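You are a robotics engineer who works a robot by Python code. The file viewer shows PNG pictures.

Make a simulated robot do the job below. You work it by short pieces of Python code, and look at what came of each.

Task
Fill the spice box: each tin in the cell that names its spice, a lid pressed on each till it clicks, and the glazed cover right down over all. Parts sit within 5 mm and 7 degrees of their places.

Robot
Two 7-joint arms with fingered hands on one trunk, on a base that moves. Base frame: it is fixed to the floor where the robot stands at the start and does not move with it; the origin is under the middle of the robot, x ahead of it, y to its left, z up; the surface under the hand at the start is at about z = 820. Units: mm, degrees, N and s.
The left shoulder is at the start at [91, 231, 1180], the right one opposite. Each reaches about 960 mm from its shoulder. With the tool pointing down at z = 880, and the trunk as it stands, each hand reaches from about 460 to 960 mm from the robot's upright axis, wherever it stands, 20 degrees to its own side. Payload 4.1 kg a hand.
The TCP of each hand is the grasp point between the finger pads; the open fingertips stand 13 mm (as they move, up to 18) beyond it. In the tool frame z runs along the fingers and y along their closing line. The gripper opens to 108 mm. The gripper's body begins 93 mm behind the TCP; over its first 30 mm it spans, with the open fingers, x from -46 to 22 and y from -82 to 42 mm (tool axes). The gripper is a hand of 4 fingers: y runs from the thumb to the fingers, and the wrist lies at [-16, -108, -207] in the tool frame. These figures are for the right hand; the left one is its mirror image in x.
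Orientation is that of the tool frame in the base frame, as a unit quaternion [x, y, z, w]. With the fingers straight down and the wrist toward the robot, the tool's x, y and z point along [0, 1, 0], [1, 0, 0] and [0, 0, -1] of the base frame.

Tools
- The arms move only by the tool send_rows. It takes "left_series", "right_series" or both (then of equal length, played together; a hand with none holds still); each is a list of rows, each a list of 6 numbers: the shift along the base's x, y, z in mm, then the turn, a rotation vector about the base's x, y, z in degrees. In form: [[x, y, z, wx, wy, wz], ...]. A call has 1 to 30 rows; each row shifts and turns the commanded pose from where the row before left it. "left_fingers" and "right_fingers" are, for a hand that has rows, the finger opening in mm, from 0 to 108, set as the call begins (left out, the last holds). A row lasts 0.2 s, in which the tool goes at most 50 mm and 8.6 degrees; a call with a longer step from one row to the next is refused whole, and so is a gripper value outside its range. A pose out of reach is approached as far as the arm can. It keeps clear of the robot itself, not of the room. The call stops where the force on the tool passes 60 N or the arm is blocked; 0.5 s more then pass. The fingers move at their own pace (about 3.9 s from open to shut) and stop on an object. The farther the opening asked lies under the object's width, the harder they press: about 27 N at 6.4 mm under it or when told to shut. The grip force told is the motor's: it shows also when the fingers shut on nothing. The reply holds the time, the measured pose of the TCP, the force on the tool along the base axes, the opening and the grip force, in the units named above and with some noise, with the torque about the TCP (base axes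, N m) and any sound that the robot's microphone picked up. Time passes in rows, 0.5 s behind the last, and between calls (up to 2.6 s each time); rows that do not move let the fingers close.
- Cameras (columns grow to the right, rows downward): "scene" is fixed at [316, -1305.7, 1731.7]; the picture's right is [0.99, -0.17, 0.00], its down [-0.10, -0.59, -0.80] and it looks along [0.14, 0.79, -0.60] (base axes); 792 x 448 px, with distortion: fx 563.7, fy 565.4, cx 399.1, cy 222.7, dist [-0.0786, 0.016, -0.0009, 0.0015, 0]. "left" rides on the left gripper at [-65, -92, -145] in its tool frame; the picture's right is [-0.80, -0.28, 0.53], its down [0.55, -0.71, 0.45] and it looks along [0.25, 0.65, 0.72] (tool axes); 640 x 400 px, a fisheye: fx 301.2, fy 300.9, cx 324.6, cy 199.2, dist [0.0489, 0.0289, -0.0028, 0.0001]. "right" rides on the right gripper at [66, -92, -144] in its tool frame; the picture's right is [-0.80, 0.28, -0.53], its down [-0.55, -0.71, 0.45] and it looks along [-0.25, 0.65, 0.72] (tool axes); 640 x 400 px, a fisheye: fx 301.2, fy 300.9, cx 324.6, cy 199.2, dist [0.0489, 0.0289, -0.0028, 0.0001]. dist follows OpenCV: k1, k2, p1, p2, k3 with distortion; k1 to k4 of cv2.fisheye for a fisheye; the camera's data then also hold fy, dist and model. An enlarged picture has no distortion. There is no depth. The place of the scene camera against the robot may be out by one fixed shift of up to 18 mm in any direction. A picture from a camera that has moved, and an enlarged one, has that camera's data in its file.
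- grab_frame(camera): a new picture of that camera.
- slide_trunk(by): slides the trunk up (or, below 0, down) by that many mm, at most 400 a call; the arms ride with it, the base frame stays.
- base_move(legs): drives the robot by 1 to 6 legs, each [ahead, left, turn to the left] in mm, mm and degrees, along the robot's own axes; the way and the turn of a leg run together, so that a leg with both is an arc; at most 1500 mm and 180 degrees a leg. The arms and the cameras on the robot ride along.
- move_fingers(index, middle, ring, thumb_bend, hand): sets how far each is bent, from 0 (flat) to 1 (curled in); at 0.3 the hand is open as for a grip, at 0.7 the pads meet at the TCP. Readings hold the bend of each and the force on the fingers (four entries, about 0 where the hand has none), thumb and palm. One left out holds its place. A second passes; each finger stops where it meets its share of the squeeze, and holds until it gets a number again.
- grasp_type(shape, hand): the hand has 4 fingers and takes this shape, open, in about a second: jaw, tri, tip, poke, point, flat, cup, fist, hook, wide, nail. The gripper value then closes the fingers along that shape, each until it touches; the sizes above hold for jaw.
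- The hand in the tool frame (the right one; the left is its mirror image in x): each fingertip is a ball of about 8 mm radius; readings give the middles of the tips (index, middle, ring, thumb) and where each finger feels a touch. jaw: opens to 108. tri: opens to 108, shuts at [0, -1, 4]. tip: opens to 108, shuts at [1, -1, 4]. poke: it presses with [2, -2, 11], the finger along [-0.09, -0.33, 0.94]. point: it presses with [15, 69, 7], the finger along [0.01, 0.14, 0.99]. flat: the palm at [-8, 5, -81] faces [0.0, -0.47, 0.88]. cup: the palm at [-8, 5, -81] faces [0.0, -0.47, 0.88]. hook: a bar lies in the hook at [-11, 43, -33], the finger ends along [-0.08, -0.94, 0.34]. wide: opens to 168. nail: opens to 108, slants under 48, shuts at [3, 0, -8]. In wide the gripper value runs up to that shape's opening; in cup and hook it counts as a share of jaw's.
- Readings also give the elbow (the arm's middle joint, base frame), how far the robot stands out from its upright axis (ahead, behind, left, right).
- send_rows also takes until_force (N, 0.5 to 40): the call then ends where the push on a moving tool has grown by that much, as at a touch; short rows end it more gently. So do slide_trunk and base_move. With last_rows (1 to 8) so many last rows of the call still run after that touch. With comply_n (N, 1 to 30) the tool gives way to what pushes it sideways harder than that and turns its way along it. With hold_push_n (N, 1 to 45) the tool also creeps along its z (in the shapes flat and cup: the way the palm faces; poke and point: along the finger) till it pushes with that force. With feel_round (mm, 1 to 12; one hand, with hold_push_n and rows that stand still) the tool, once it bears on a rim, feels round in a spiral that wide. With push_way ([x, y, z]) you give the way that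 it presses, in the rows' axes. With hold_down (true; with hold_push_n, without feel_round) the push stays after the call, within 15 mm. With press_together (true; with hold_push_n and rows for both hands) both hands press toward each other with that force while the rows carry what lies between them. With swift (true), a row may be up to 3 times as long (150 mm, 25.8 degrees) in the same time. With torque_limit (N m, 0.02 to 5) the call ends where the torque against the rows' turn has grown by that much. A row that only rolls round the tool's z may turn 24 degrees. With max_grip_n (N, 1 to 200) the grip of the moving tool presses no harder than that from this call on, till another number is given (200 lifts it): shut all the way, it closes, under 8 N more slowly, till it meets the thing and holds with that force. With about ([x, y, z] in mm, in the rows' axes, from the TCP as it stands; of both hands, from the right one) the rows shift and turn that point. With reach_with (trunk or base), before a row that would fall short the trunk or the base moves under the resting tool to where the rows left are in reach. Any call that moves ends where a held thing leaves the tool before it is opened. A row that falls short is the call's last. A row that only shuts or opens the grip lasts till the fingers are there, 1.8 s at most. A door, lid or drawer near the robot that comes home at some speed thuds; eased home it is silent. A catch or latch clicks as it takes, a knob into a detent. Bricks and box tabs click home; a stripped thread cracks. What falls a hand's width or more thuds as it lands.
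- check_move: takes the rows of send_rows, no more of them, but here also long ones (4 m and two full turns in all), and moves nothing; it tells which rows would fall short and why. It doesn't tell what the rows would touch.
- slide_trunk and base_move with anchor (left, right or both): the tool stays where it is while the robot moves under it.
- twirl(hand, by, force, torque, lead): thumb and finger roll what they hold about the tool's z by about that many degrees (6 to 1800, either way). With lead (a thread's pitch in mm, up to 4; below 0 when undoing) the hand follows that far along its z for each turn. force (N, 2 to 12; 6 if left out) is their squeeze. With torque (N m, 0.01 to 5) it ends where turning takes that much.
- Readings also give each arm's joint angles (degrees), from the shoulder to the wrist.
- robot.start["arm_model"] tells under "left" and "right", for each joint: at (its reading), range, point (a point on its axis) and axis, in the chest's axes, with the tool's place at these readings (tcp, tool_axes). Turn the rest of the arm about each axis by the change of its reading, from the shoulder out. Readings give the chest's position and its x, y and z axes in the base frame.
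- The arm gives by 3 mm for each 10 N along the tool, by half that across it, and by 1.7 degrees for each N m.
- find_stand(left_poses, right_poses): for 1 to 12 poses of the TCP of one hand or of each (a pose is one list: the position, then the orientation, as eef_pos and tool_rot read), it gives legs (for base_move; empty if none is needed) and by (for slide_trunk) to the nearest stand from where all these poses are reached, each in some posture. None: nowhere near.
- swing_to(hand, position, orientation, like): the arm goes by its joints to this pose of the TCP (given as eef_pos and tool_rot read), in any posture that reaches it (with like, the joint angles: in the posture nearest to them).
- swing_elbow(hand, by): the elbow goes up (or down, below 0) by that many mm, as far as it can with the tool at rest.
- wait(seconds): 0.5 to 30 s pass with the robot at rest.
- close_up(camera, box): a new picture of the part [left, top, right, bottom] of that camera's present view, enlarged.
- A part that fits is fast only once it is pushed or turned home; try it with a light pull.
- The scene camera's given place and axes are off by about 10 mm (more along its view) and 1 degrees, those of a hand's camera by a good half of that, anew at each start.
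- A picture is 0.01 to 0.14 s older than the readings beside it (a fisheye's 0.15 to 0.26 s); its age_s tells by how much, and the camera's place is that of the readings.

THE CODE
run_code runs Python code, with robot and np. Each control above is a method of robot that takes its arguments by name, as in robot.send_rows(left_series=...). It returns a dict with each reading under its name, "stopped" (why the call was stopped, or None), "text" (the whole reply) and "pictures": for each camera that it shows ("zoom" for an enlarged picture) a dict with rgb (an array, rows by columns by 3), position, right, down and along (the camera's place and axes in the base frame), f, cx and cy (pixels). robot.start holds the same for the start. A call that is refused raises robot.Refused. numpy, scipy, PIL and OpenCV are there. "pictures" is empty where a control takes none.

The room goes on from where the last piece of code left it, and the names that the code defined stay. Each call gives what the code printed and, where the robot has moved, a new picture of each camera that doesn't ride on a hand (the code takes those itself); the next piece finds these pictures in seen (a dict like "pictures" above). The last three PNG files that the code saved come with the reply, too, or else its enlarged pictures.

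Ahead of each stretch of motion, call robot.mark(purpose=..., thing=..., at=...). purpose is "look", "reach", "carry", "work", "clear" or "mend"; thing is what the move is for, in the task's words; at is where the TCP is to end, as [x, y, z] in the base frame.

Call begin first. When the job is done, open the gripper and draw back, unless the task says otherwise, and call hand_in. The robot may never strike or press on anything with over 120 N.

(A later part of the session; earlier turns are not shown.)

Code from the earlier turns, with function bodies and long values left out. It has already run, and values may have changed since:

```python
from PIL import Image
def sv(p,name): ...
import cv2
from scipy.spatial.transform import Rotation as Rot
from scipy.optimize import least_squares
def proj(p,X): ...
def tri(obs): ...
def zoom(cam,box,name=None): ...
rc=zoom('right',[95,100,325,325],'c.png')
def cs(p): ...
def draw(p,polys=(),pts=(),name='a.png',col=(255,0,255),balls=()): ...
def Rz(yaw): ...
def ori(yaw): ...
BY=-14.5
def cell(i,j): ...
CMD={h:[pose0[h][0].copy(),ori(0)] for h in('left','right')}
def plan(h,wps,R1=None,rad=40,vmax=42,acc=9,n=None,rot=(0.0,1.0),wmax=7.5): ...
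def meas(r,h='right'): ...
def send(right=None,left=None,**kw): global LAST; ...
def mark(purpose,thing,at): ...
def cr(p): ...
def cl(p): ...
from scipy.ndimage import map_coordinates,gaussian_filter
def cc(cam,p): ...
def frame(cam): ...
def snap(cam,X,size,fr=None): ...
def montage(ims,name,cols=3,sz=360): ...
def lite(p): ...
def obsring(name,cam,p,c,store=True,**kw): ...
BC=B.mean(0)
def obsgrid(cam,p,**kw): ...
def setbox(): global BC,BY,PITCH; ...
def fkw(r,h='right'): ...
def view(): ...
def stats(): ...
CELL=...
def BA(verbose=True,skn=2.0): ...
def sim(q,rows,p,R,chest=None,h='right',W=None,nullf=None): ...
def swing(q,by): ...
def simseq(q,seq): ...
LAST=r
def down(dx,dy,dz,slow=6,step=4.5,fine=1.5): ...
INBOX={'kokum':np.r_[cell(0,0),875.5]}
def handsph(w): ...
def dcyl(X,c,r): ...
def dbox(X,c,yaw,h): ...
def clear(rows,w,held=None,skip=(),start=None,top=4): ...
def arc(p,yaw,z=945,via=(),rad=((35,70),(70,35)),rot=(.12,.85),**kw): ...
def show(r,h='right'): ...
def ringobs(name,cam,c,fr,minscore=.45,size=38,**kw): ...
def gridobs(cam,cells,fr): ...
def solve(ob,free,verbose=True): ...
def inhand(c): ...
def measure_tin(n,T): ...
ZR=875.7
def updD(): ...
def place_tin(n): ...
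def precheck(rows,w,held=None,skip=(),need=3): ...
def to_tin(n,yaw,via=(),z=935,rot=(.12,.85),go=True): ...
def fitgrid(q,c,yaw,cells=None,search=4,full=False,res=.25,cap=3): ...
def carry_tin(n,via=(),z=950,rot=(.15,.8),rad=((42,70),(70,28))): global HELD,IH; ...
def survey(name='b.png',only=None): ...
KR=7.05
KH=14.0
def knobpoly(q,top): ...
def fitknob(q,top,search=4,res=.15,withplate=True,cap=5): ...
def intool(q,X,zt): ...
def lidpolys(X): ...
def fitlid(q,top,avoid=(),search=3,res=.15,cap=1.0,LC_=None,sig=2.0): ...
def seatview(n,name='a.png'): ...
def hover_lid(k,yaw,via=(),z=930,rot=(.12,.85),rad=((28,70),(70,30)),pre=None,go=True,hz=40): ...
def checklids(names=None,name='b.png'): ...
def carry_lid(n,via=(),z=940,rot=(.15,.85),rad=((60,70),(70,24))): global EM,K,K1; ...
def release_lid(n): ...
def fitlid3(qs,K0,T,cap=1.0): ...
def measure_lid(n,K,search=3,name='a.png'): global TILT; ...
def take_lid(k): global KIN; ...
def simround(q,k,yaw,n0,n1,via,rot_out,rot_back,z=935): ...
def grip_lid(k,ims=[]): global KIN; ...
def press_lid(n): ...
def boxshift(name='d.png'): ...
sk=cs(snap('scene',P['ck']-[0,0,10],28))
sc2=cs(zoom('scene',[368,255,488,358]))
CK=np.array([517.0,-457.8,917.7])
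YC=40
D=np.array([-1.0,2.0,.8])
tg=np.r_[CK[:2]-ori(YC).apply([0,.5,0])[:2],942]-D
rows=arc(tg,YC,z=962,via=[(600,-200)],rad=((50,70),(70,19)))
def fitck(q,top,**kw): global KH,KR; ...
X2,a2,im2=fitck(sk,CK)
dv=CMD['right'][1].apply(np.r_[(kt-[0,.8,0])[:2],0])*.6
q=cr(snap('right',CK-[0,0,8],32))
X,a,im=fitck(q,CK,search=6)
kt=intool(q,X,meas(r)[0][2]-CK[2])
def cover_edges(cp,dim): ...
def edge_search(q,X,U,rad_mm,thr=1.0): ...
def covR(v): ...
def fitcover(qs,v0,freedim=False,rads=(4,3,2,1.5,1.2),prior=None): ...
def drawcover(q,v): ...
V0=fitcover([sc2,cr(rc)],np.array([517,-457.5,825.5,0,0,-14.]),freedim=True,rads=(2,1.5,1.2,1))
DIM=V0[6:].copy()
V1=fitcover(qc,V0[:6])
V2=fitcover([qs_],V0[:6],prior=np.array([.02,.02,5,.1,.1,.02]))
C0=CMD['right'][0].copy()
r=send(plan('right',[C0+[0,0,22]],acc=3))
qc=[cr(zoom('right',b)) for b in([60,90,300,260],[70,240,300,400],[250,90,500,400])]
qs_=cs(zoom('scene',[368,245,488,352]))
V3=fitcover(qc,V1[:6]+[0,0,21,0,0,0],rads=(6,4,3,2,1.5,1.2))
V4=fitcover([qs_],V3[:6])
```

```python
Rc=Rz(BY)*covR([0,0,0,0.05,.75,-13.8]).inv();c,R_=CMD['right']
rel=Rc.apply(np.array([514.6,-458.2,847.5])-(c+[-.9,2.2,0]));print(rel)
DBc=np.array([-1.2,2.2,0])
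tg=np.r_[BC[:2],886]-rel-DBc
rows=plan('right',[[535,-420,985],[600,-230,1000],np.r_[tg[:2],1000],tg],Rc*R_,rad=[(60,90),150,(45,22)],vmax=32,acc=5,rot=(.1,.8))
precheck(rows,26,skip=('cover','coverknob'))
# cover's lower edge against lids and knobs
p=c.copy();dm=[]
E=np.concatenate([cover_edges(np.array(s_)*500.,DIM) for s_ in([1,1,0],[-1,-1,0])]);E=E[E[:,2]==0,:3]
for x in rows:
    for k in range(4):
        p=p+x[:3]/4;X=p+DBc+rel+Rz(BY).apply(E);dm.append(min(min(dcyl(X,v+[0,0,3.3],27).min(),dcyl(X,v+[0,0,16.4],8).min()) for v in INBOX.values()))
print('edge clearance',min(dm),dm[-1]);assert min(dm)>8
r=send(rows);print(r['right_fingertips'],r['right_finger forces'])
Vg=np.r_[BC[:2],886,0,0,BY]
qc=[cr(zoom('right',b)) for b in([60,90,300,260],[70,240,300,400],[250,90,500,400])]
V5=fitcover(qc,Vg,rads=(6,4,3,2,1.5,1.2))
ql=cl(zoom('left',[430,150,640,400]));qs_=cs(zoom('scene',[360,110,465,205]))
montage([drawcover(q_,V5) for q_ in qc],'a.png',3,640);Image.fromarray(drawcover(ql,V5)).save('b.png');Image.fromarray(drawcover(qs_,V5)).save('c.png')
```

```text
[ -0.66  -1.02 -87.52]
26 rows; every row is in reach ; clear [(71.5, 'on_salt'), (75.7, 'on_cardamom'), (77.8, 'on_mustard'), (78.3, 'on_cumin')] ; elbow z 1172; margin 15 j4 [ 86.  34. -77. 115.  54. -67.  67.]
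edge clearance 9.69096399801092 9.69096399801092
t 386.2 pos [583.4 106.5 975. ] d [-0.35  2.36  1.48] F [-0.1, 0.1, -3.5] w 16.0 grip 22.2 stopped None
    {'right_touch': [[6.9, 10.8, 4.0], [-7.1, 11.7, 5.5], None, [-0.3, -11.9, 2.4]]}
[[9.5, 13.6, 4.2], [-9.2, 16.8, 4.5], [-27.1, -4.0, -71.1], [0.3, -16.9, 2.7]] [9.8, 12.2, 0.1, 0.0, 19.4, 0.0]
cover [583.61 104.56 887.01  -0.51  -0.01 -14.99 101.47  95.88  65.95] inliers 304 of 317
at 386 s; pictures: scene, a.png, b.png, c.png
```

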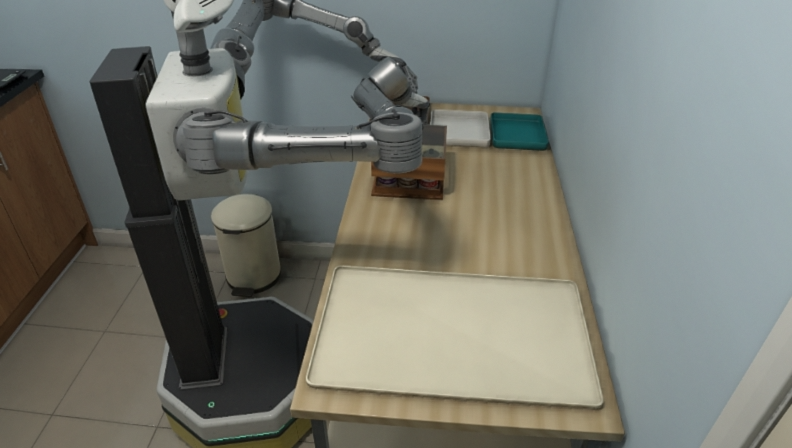

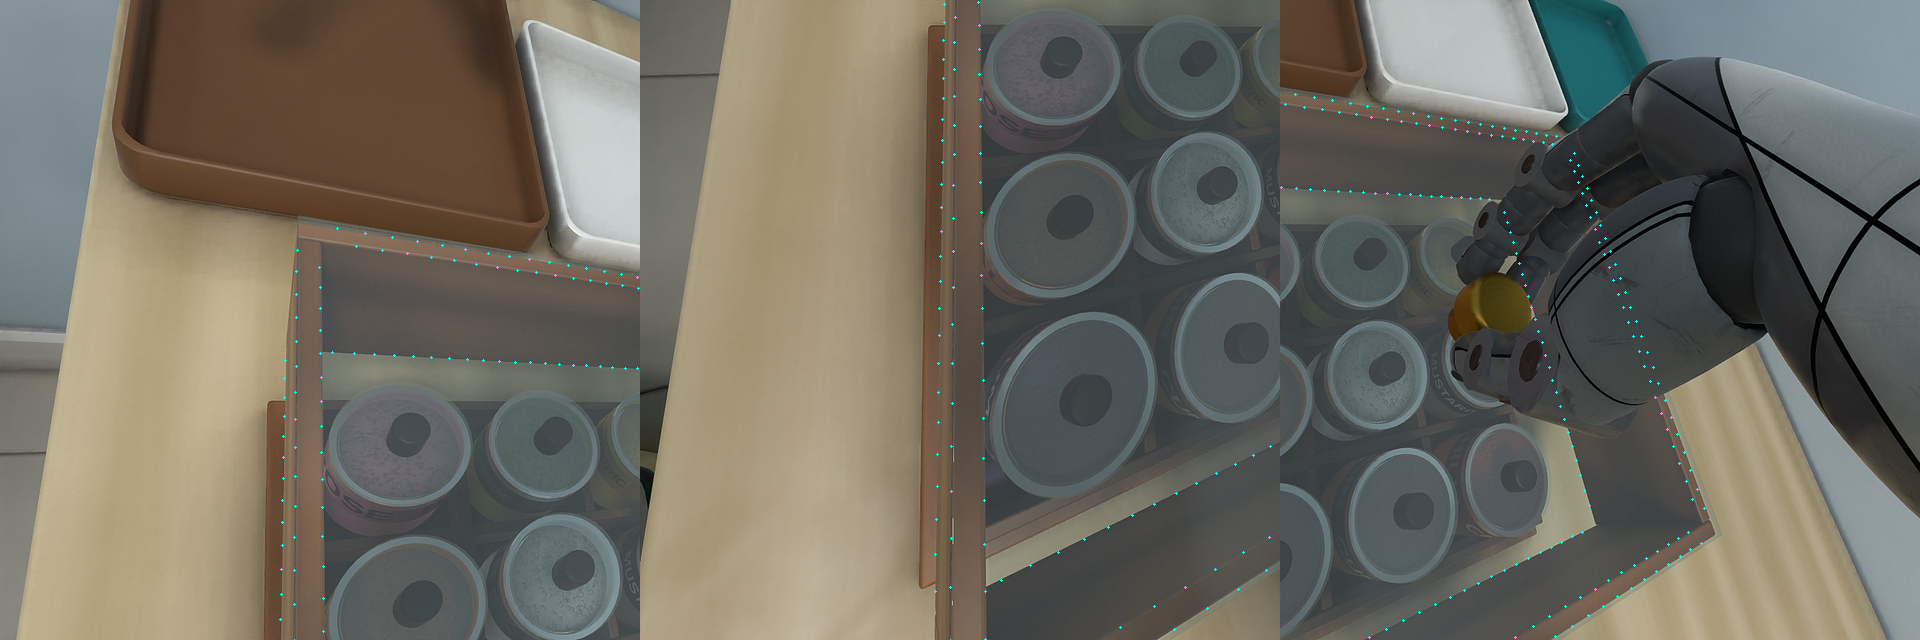

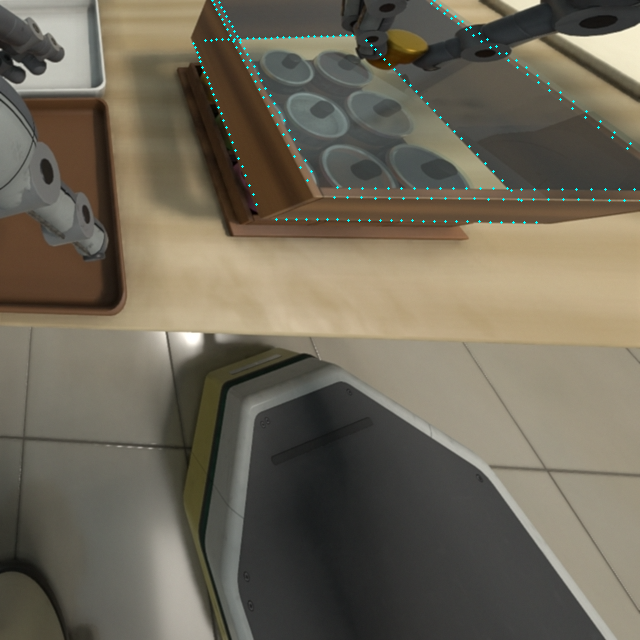

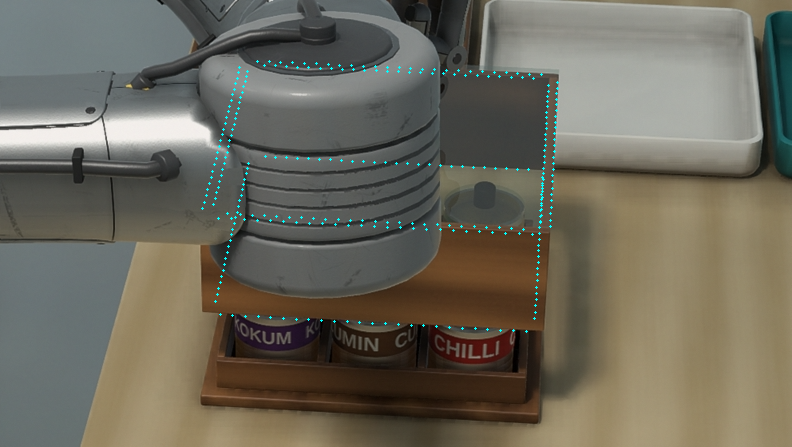

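```python
incell={'kokum':(.67,1.04),'cumin':(.12,.07),'chilli':(-.81,-1.82),'dal':(.13,-.73),'salt':(-.75,1.32),'mustard':(2.93,-1.5),'rose':(1.32,2.61),'cardamom':(.79,.33),'turmeric':(1.34,.88)}
for n,v in incell.items(): INBOX[n]=np.r_[cell(*CELL[n])+Rz(BY).apply([*v,0])[:2],ZR]
def cover_offset(V):
    fr=frame('right');ob=[];ims=[]
    for n in('kokum','cumin','chilli','dal','salt','rose','cardamom'):
        o_,im=ringobs(n,'right',INBOX[n],fr,minscore=.25,search=4,ds=.02);ob+=o_;ims.append(im)
    O=ob[0][2];d0=np.array([o[3] for o in ob]);X=np.array([INBOX[o[0]] for o in ob])
    def f(v):
        d=Rot.from_rotvec(v[3:],degrees=True).apply(d0);Dv=X-O-v[:3];return np.r_[(Dv-d*(Dv*d).sum(1)[:,None]).ravel()/.3,v[:3]/1.5,v[3:]/.17]
    o=least_squares(f,np.zeros(6),loss='soft_l1');v=o.x;Rv=Rot.from_rotvec(v[3:],degrees=True)
    p=O+v[:3]+Rv.apply(V[:3]-O);w=(Rv*covR(V)*Rz(-BY)).as_rotvec(degrees=True)
    print(len(ob),'tins, cost %.1f'%o.cost,'view',v,'| cover minus box',p[:2]-BC[:2],'z',p[2],'turn',w);montage(ims,'a.png',7,240);return p,w
pc,wc=cover_offset(V5)
V6=fitcover([qs_],np.r_[pc,wc[0],wc[1],BY+wc[2]],prior=np.array([.02,.02,5,8,8,.5]),rads=(2.5,2,1.5,1.2));print(V6[:2]-BC[:2])
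def sq(h,z): return np.r_[BC[:2],z]+Rz(BY).apply([[-h,-h,0],[h,-h,0],[h,h,0],[-h,h,0]])
q=cs(zoom('scene',[368,160,452,202]));q['rgb']=drawcover(q,V6);draw(q,polys=[sq(93.0,BC[2]),sq(101.4,831.5)],name='c.png')
```

```text
7 tins, cost 3.0 view [-0.63  1.36  1.03  0.04 -0.02 -0.12] | cover minus box [1.18 0.52] z 888.0740110807544 turn [-0.46 -0.03 -0.52]
cover [583.47 105.34 888.08  -0.5   -0.03 -14.98 101.47  95.88  65.95] inliers 189 of 225
[1.59 0.02]
at 386 s; pictures: a.png, c.png
```

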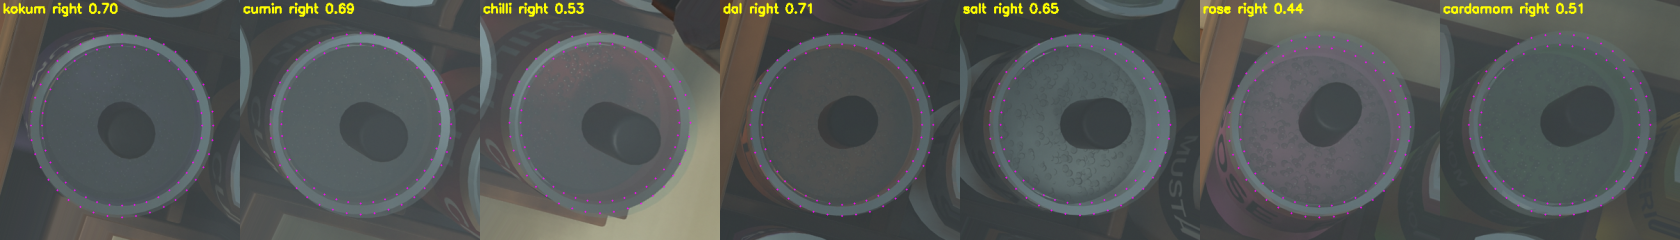

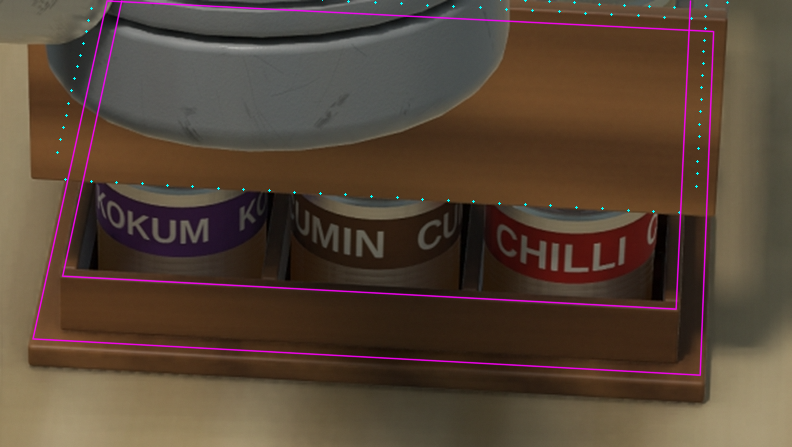

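```python
zm=meas(LAST)[0][2];dz=pc[2]-831.7
rows=down(-1.2,-1.0,dz+5,slow=9,step=4.2,fine=1.5);rows[0,3:]=[.27,0,.27];rows[1,3:]=[.18,0,.18]
r=send(rows,until_force=4.5);CMD['right'][0][2]=meas(r)[0][2]-0.7
print('went',zm-meas(r)[0][2],'expected',dz,r['right_ft_torque'])
qc=[cr(zoom('right',b)) for b in([60,90,300,260],[70,240,300,400],[250,90,500,400])]
V7=fitcover(qc,np.r_[BC[:2],pc[2]-zm+meas(r)[0][2],0,0,BY],rads=(4,3,2,1.5,1.2));pc2,wc2=cover_offset(V7)
q=cs(zoom('scene',[368,155,452,202]));draw(q,polys=[sq(101.4,831.5)],name='c.png');sv(zoom('left',[430,180,640,375]),'b.png')
```

```text
t 390.5 pos [582.3 105.5 916.4] d [-0.25  2.36  4.26] F [-0.7, -0.6, -2.5] w 15.8 grip 22.0 stopped stopped in row 19 (right hand): the force on the tool changed by as much as was asked; the commanded pose now lies on the row's line, as far along as the tool got
    {'right_touch': [[5.9, 10.2, 5.0], [-6.1, 11.5, 4.7], None, [-1.8, -12.0, 3.4]]}
went 58.60000000000002 expected 56.37401108075437 [0.07, 0.01, -0.01]
cover [581.25 104.16 830.92  -0.03   0.98 -14.51 101.47  95.88  65.95] inliers 243 of 277
7 tins, cost 2.1 view [-0.97  0.83  0.82  0.04 -0.01 -0.09] | cover minus box [-1.56 -0.36] z 831.7669123180286 turn [ 0.01  0.97 -0.01]
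at 390 s; pictures: scene, a.png, c.png, b.png
```

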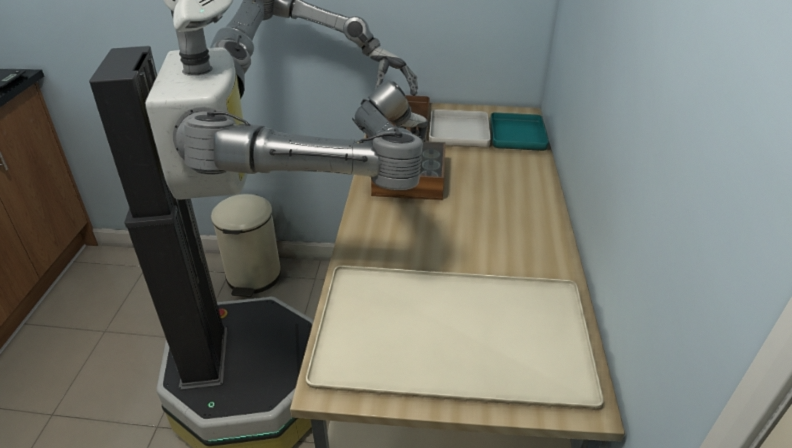

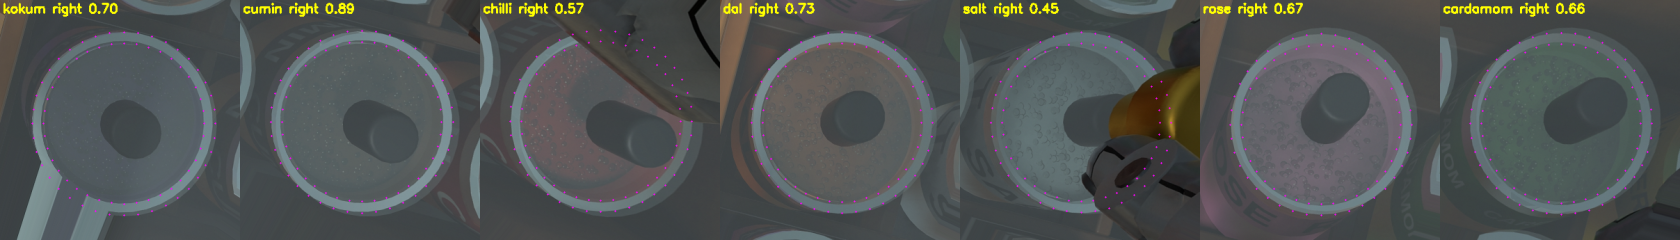

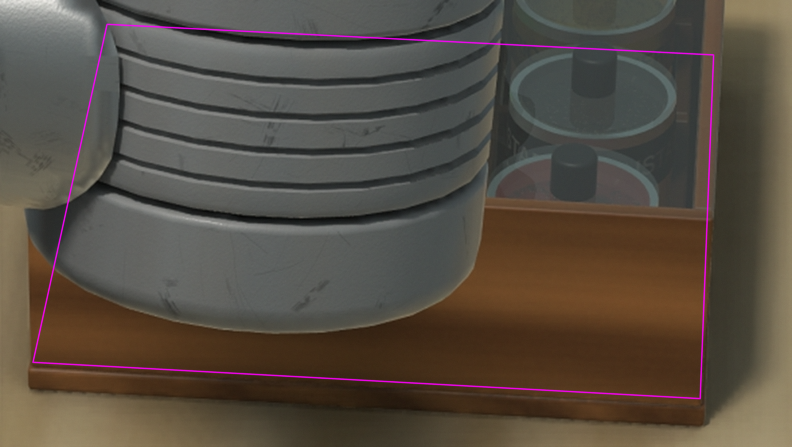

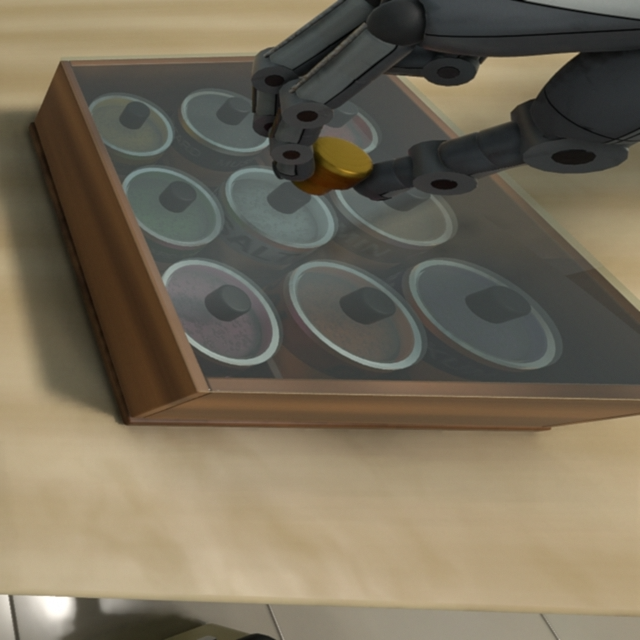

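```python
r=send([[0,0,-1.3,0,0,0],[0,0,-1.0,0,0,0]])
tg=np.array([620,-330,1030.])
mark('clear','glazed cover',tg)
r=send(np.zeros((1,6)),right_fingers=45)
rows=plan('right',[np.r_[CMD['right'][0][:2],1000],tg],20,rad=[(50,120)],rot=(.2,1))
t=robot.check_move(right_series=rows.tolist())['text'].split('\n')[0];print(t,len(rows));assert t.startswith('every')
r=send(rows,right_fingers=108)
qs_=cs(zoom('scene',[362,132,458,204]));ql=cl(zoom('left',[430,175,640,375]))
V8=fitcover([qs_],np.r_[BC[:2],831,0,0,BY],prior=np.array([.02,.02,1,.3,.3,.02]),rads=(3,2,1.5,1.2));print(V8[:2]-BC[:2],V8[5]-BY)
V9=fitcover([qs_,ql],V8[:6],rads=(3,2,1.5,1.2));print(V9[:2]-BC[:2],V9[5]-BY)
sv(qs_,'a.png');sv(ql,'b.png');sv(zoom('scene',[366,178,450,202]),'c.png')
```

```text
t 391.4 pos [582.2 105.4 916.2] d [-0.35  2.26  2.8 ] F [0.9, 1.4, 1.9] w 15.7 grip 23.0 stopped None
    {'right_touch': [[5.7, 11.7, 5.0], [-7.0, 12.1, 5.2], None, [-1.1, -12.0, 3.3]]}
t 393.4 pos [582.1 105.6 916.4] d [-0.45  2.46  3.  ] F [0.4, -0.1, 0.3] w 45.7 grip 0.1 stopped None
    {'right_mean force': [0.18, 0.02, -0.28]}
every row is in reach 17
t 397.7 pos [ 619.4 -326.6 1031.5] d [-0.6  3.4  1.5] F [0.4, -0.1, -0.5] w 104.1 grip 0.1 stopped None
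cover [581.72 103.72 831.03   0.01   0.14 -14.96 101.47  95.88  65.95] inliers 145 of 177
[-0.17 -1.6 ] -0.3605936796487832
cover [581.73 104.53 830.62   0.14   0.08 -15.08 101.47  95.88  65.95] inliers 394 of 441
[-0.16 -0.79] -0.48671614563079757
at 398 s; pictures: scene, a.png, b.png, c.png
```

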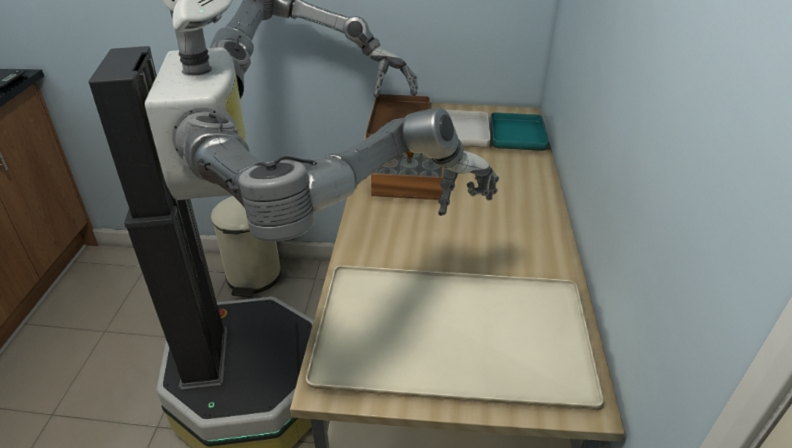

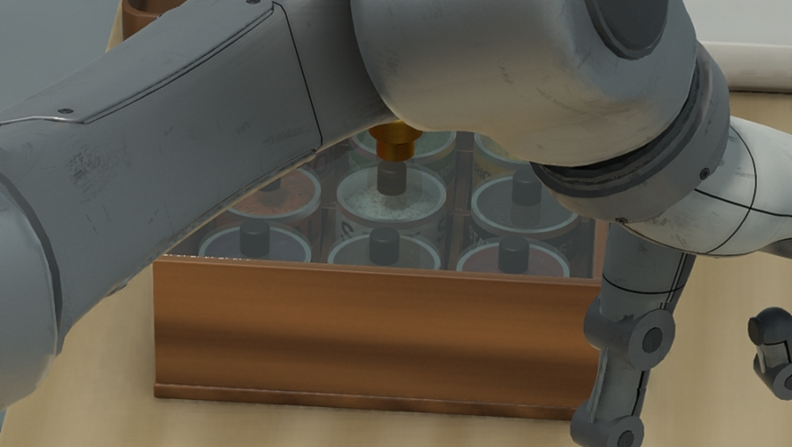

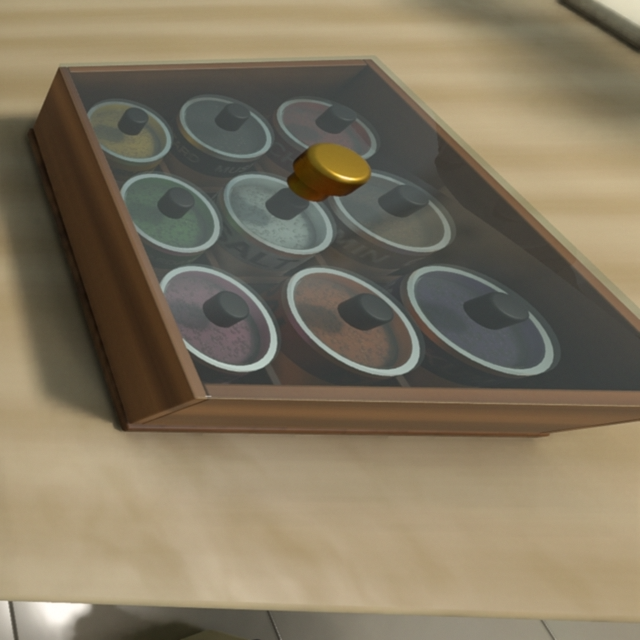

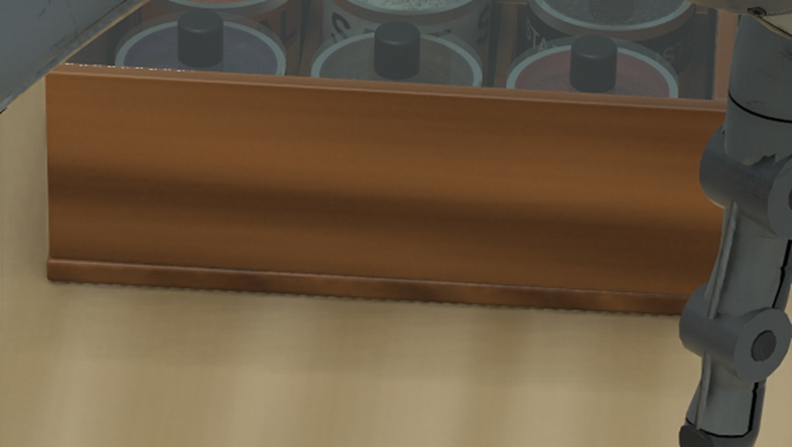

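Request:
hand_in()

```text
Handed in.
```

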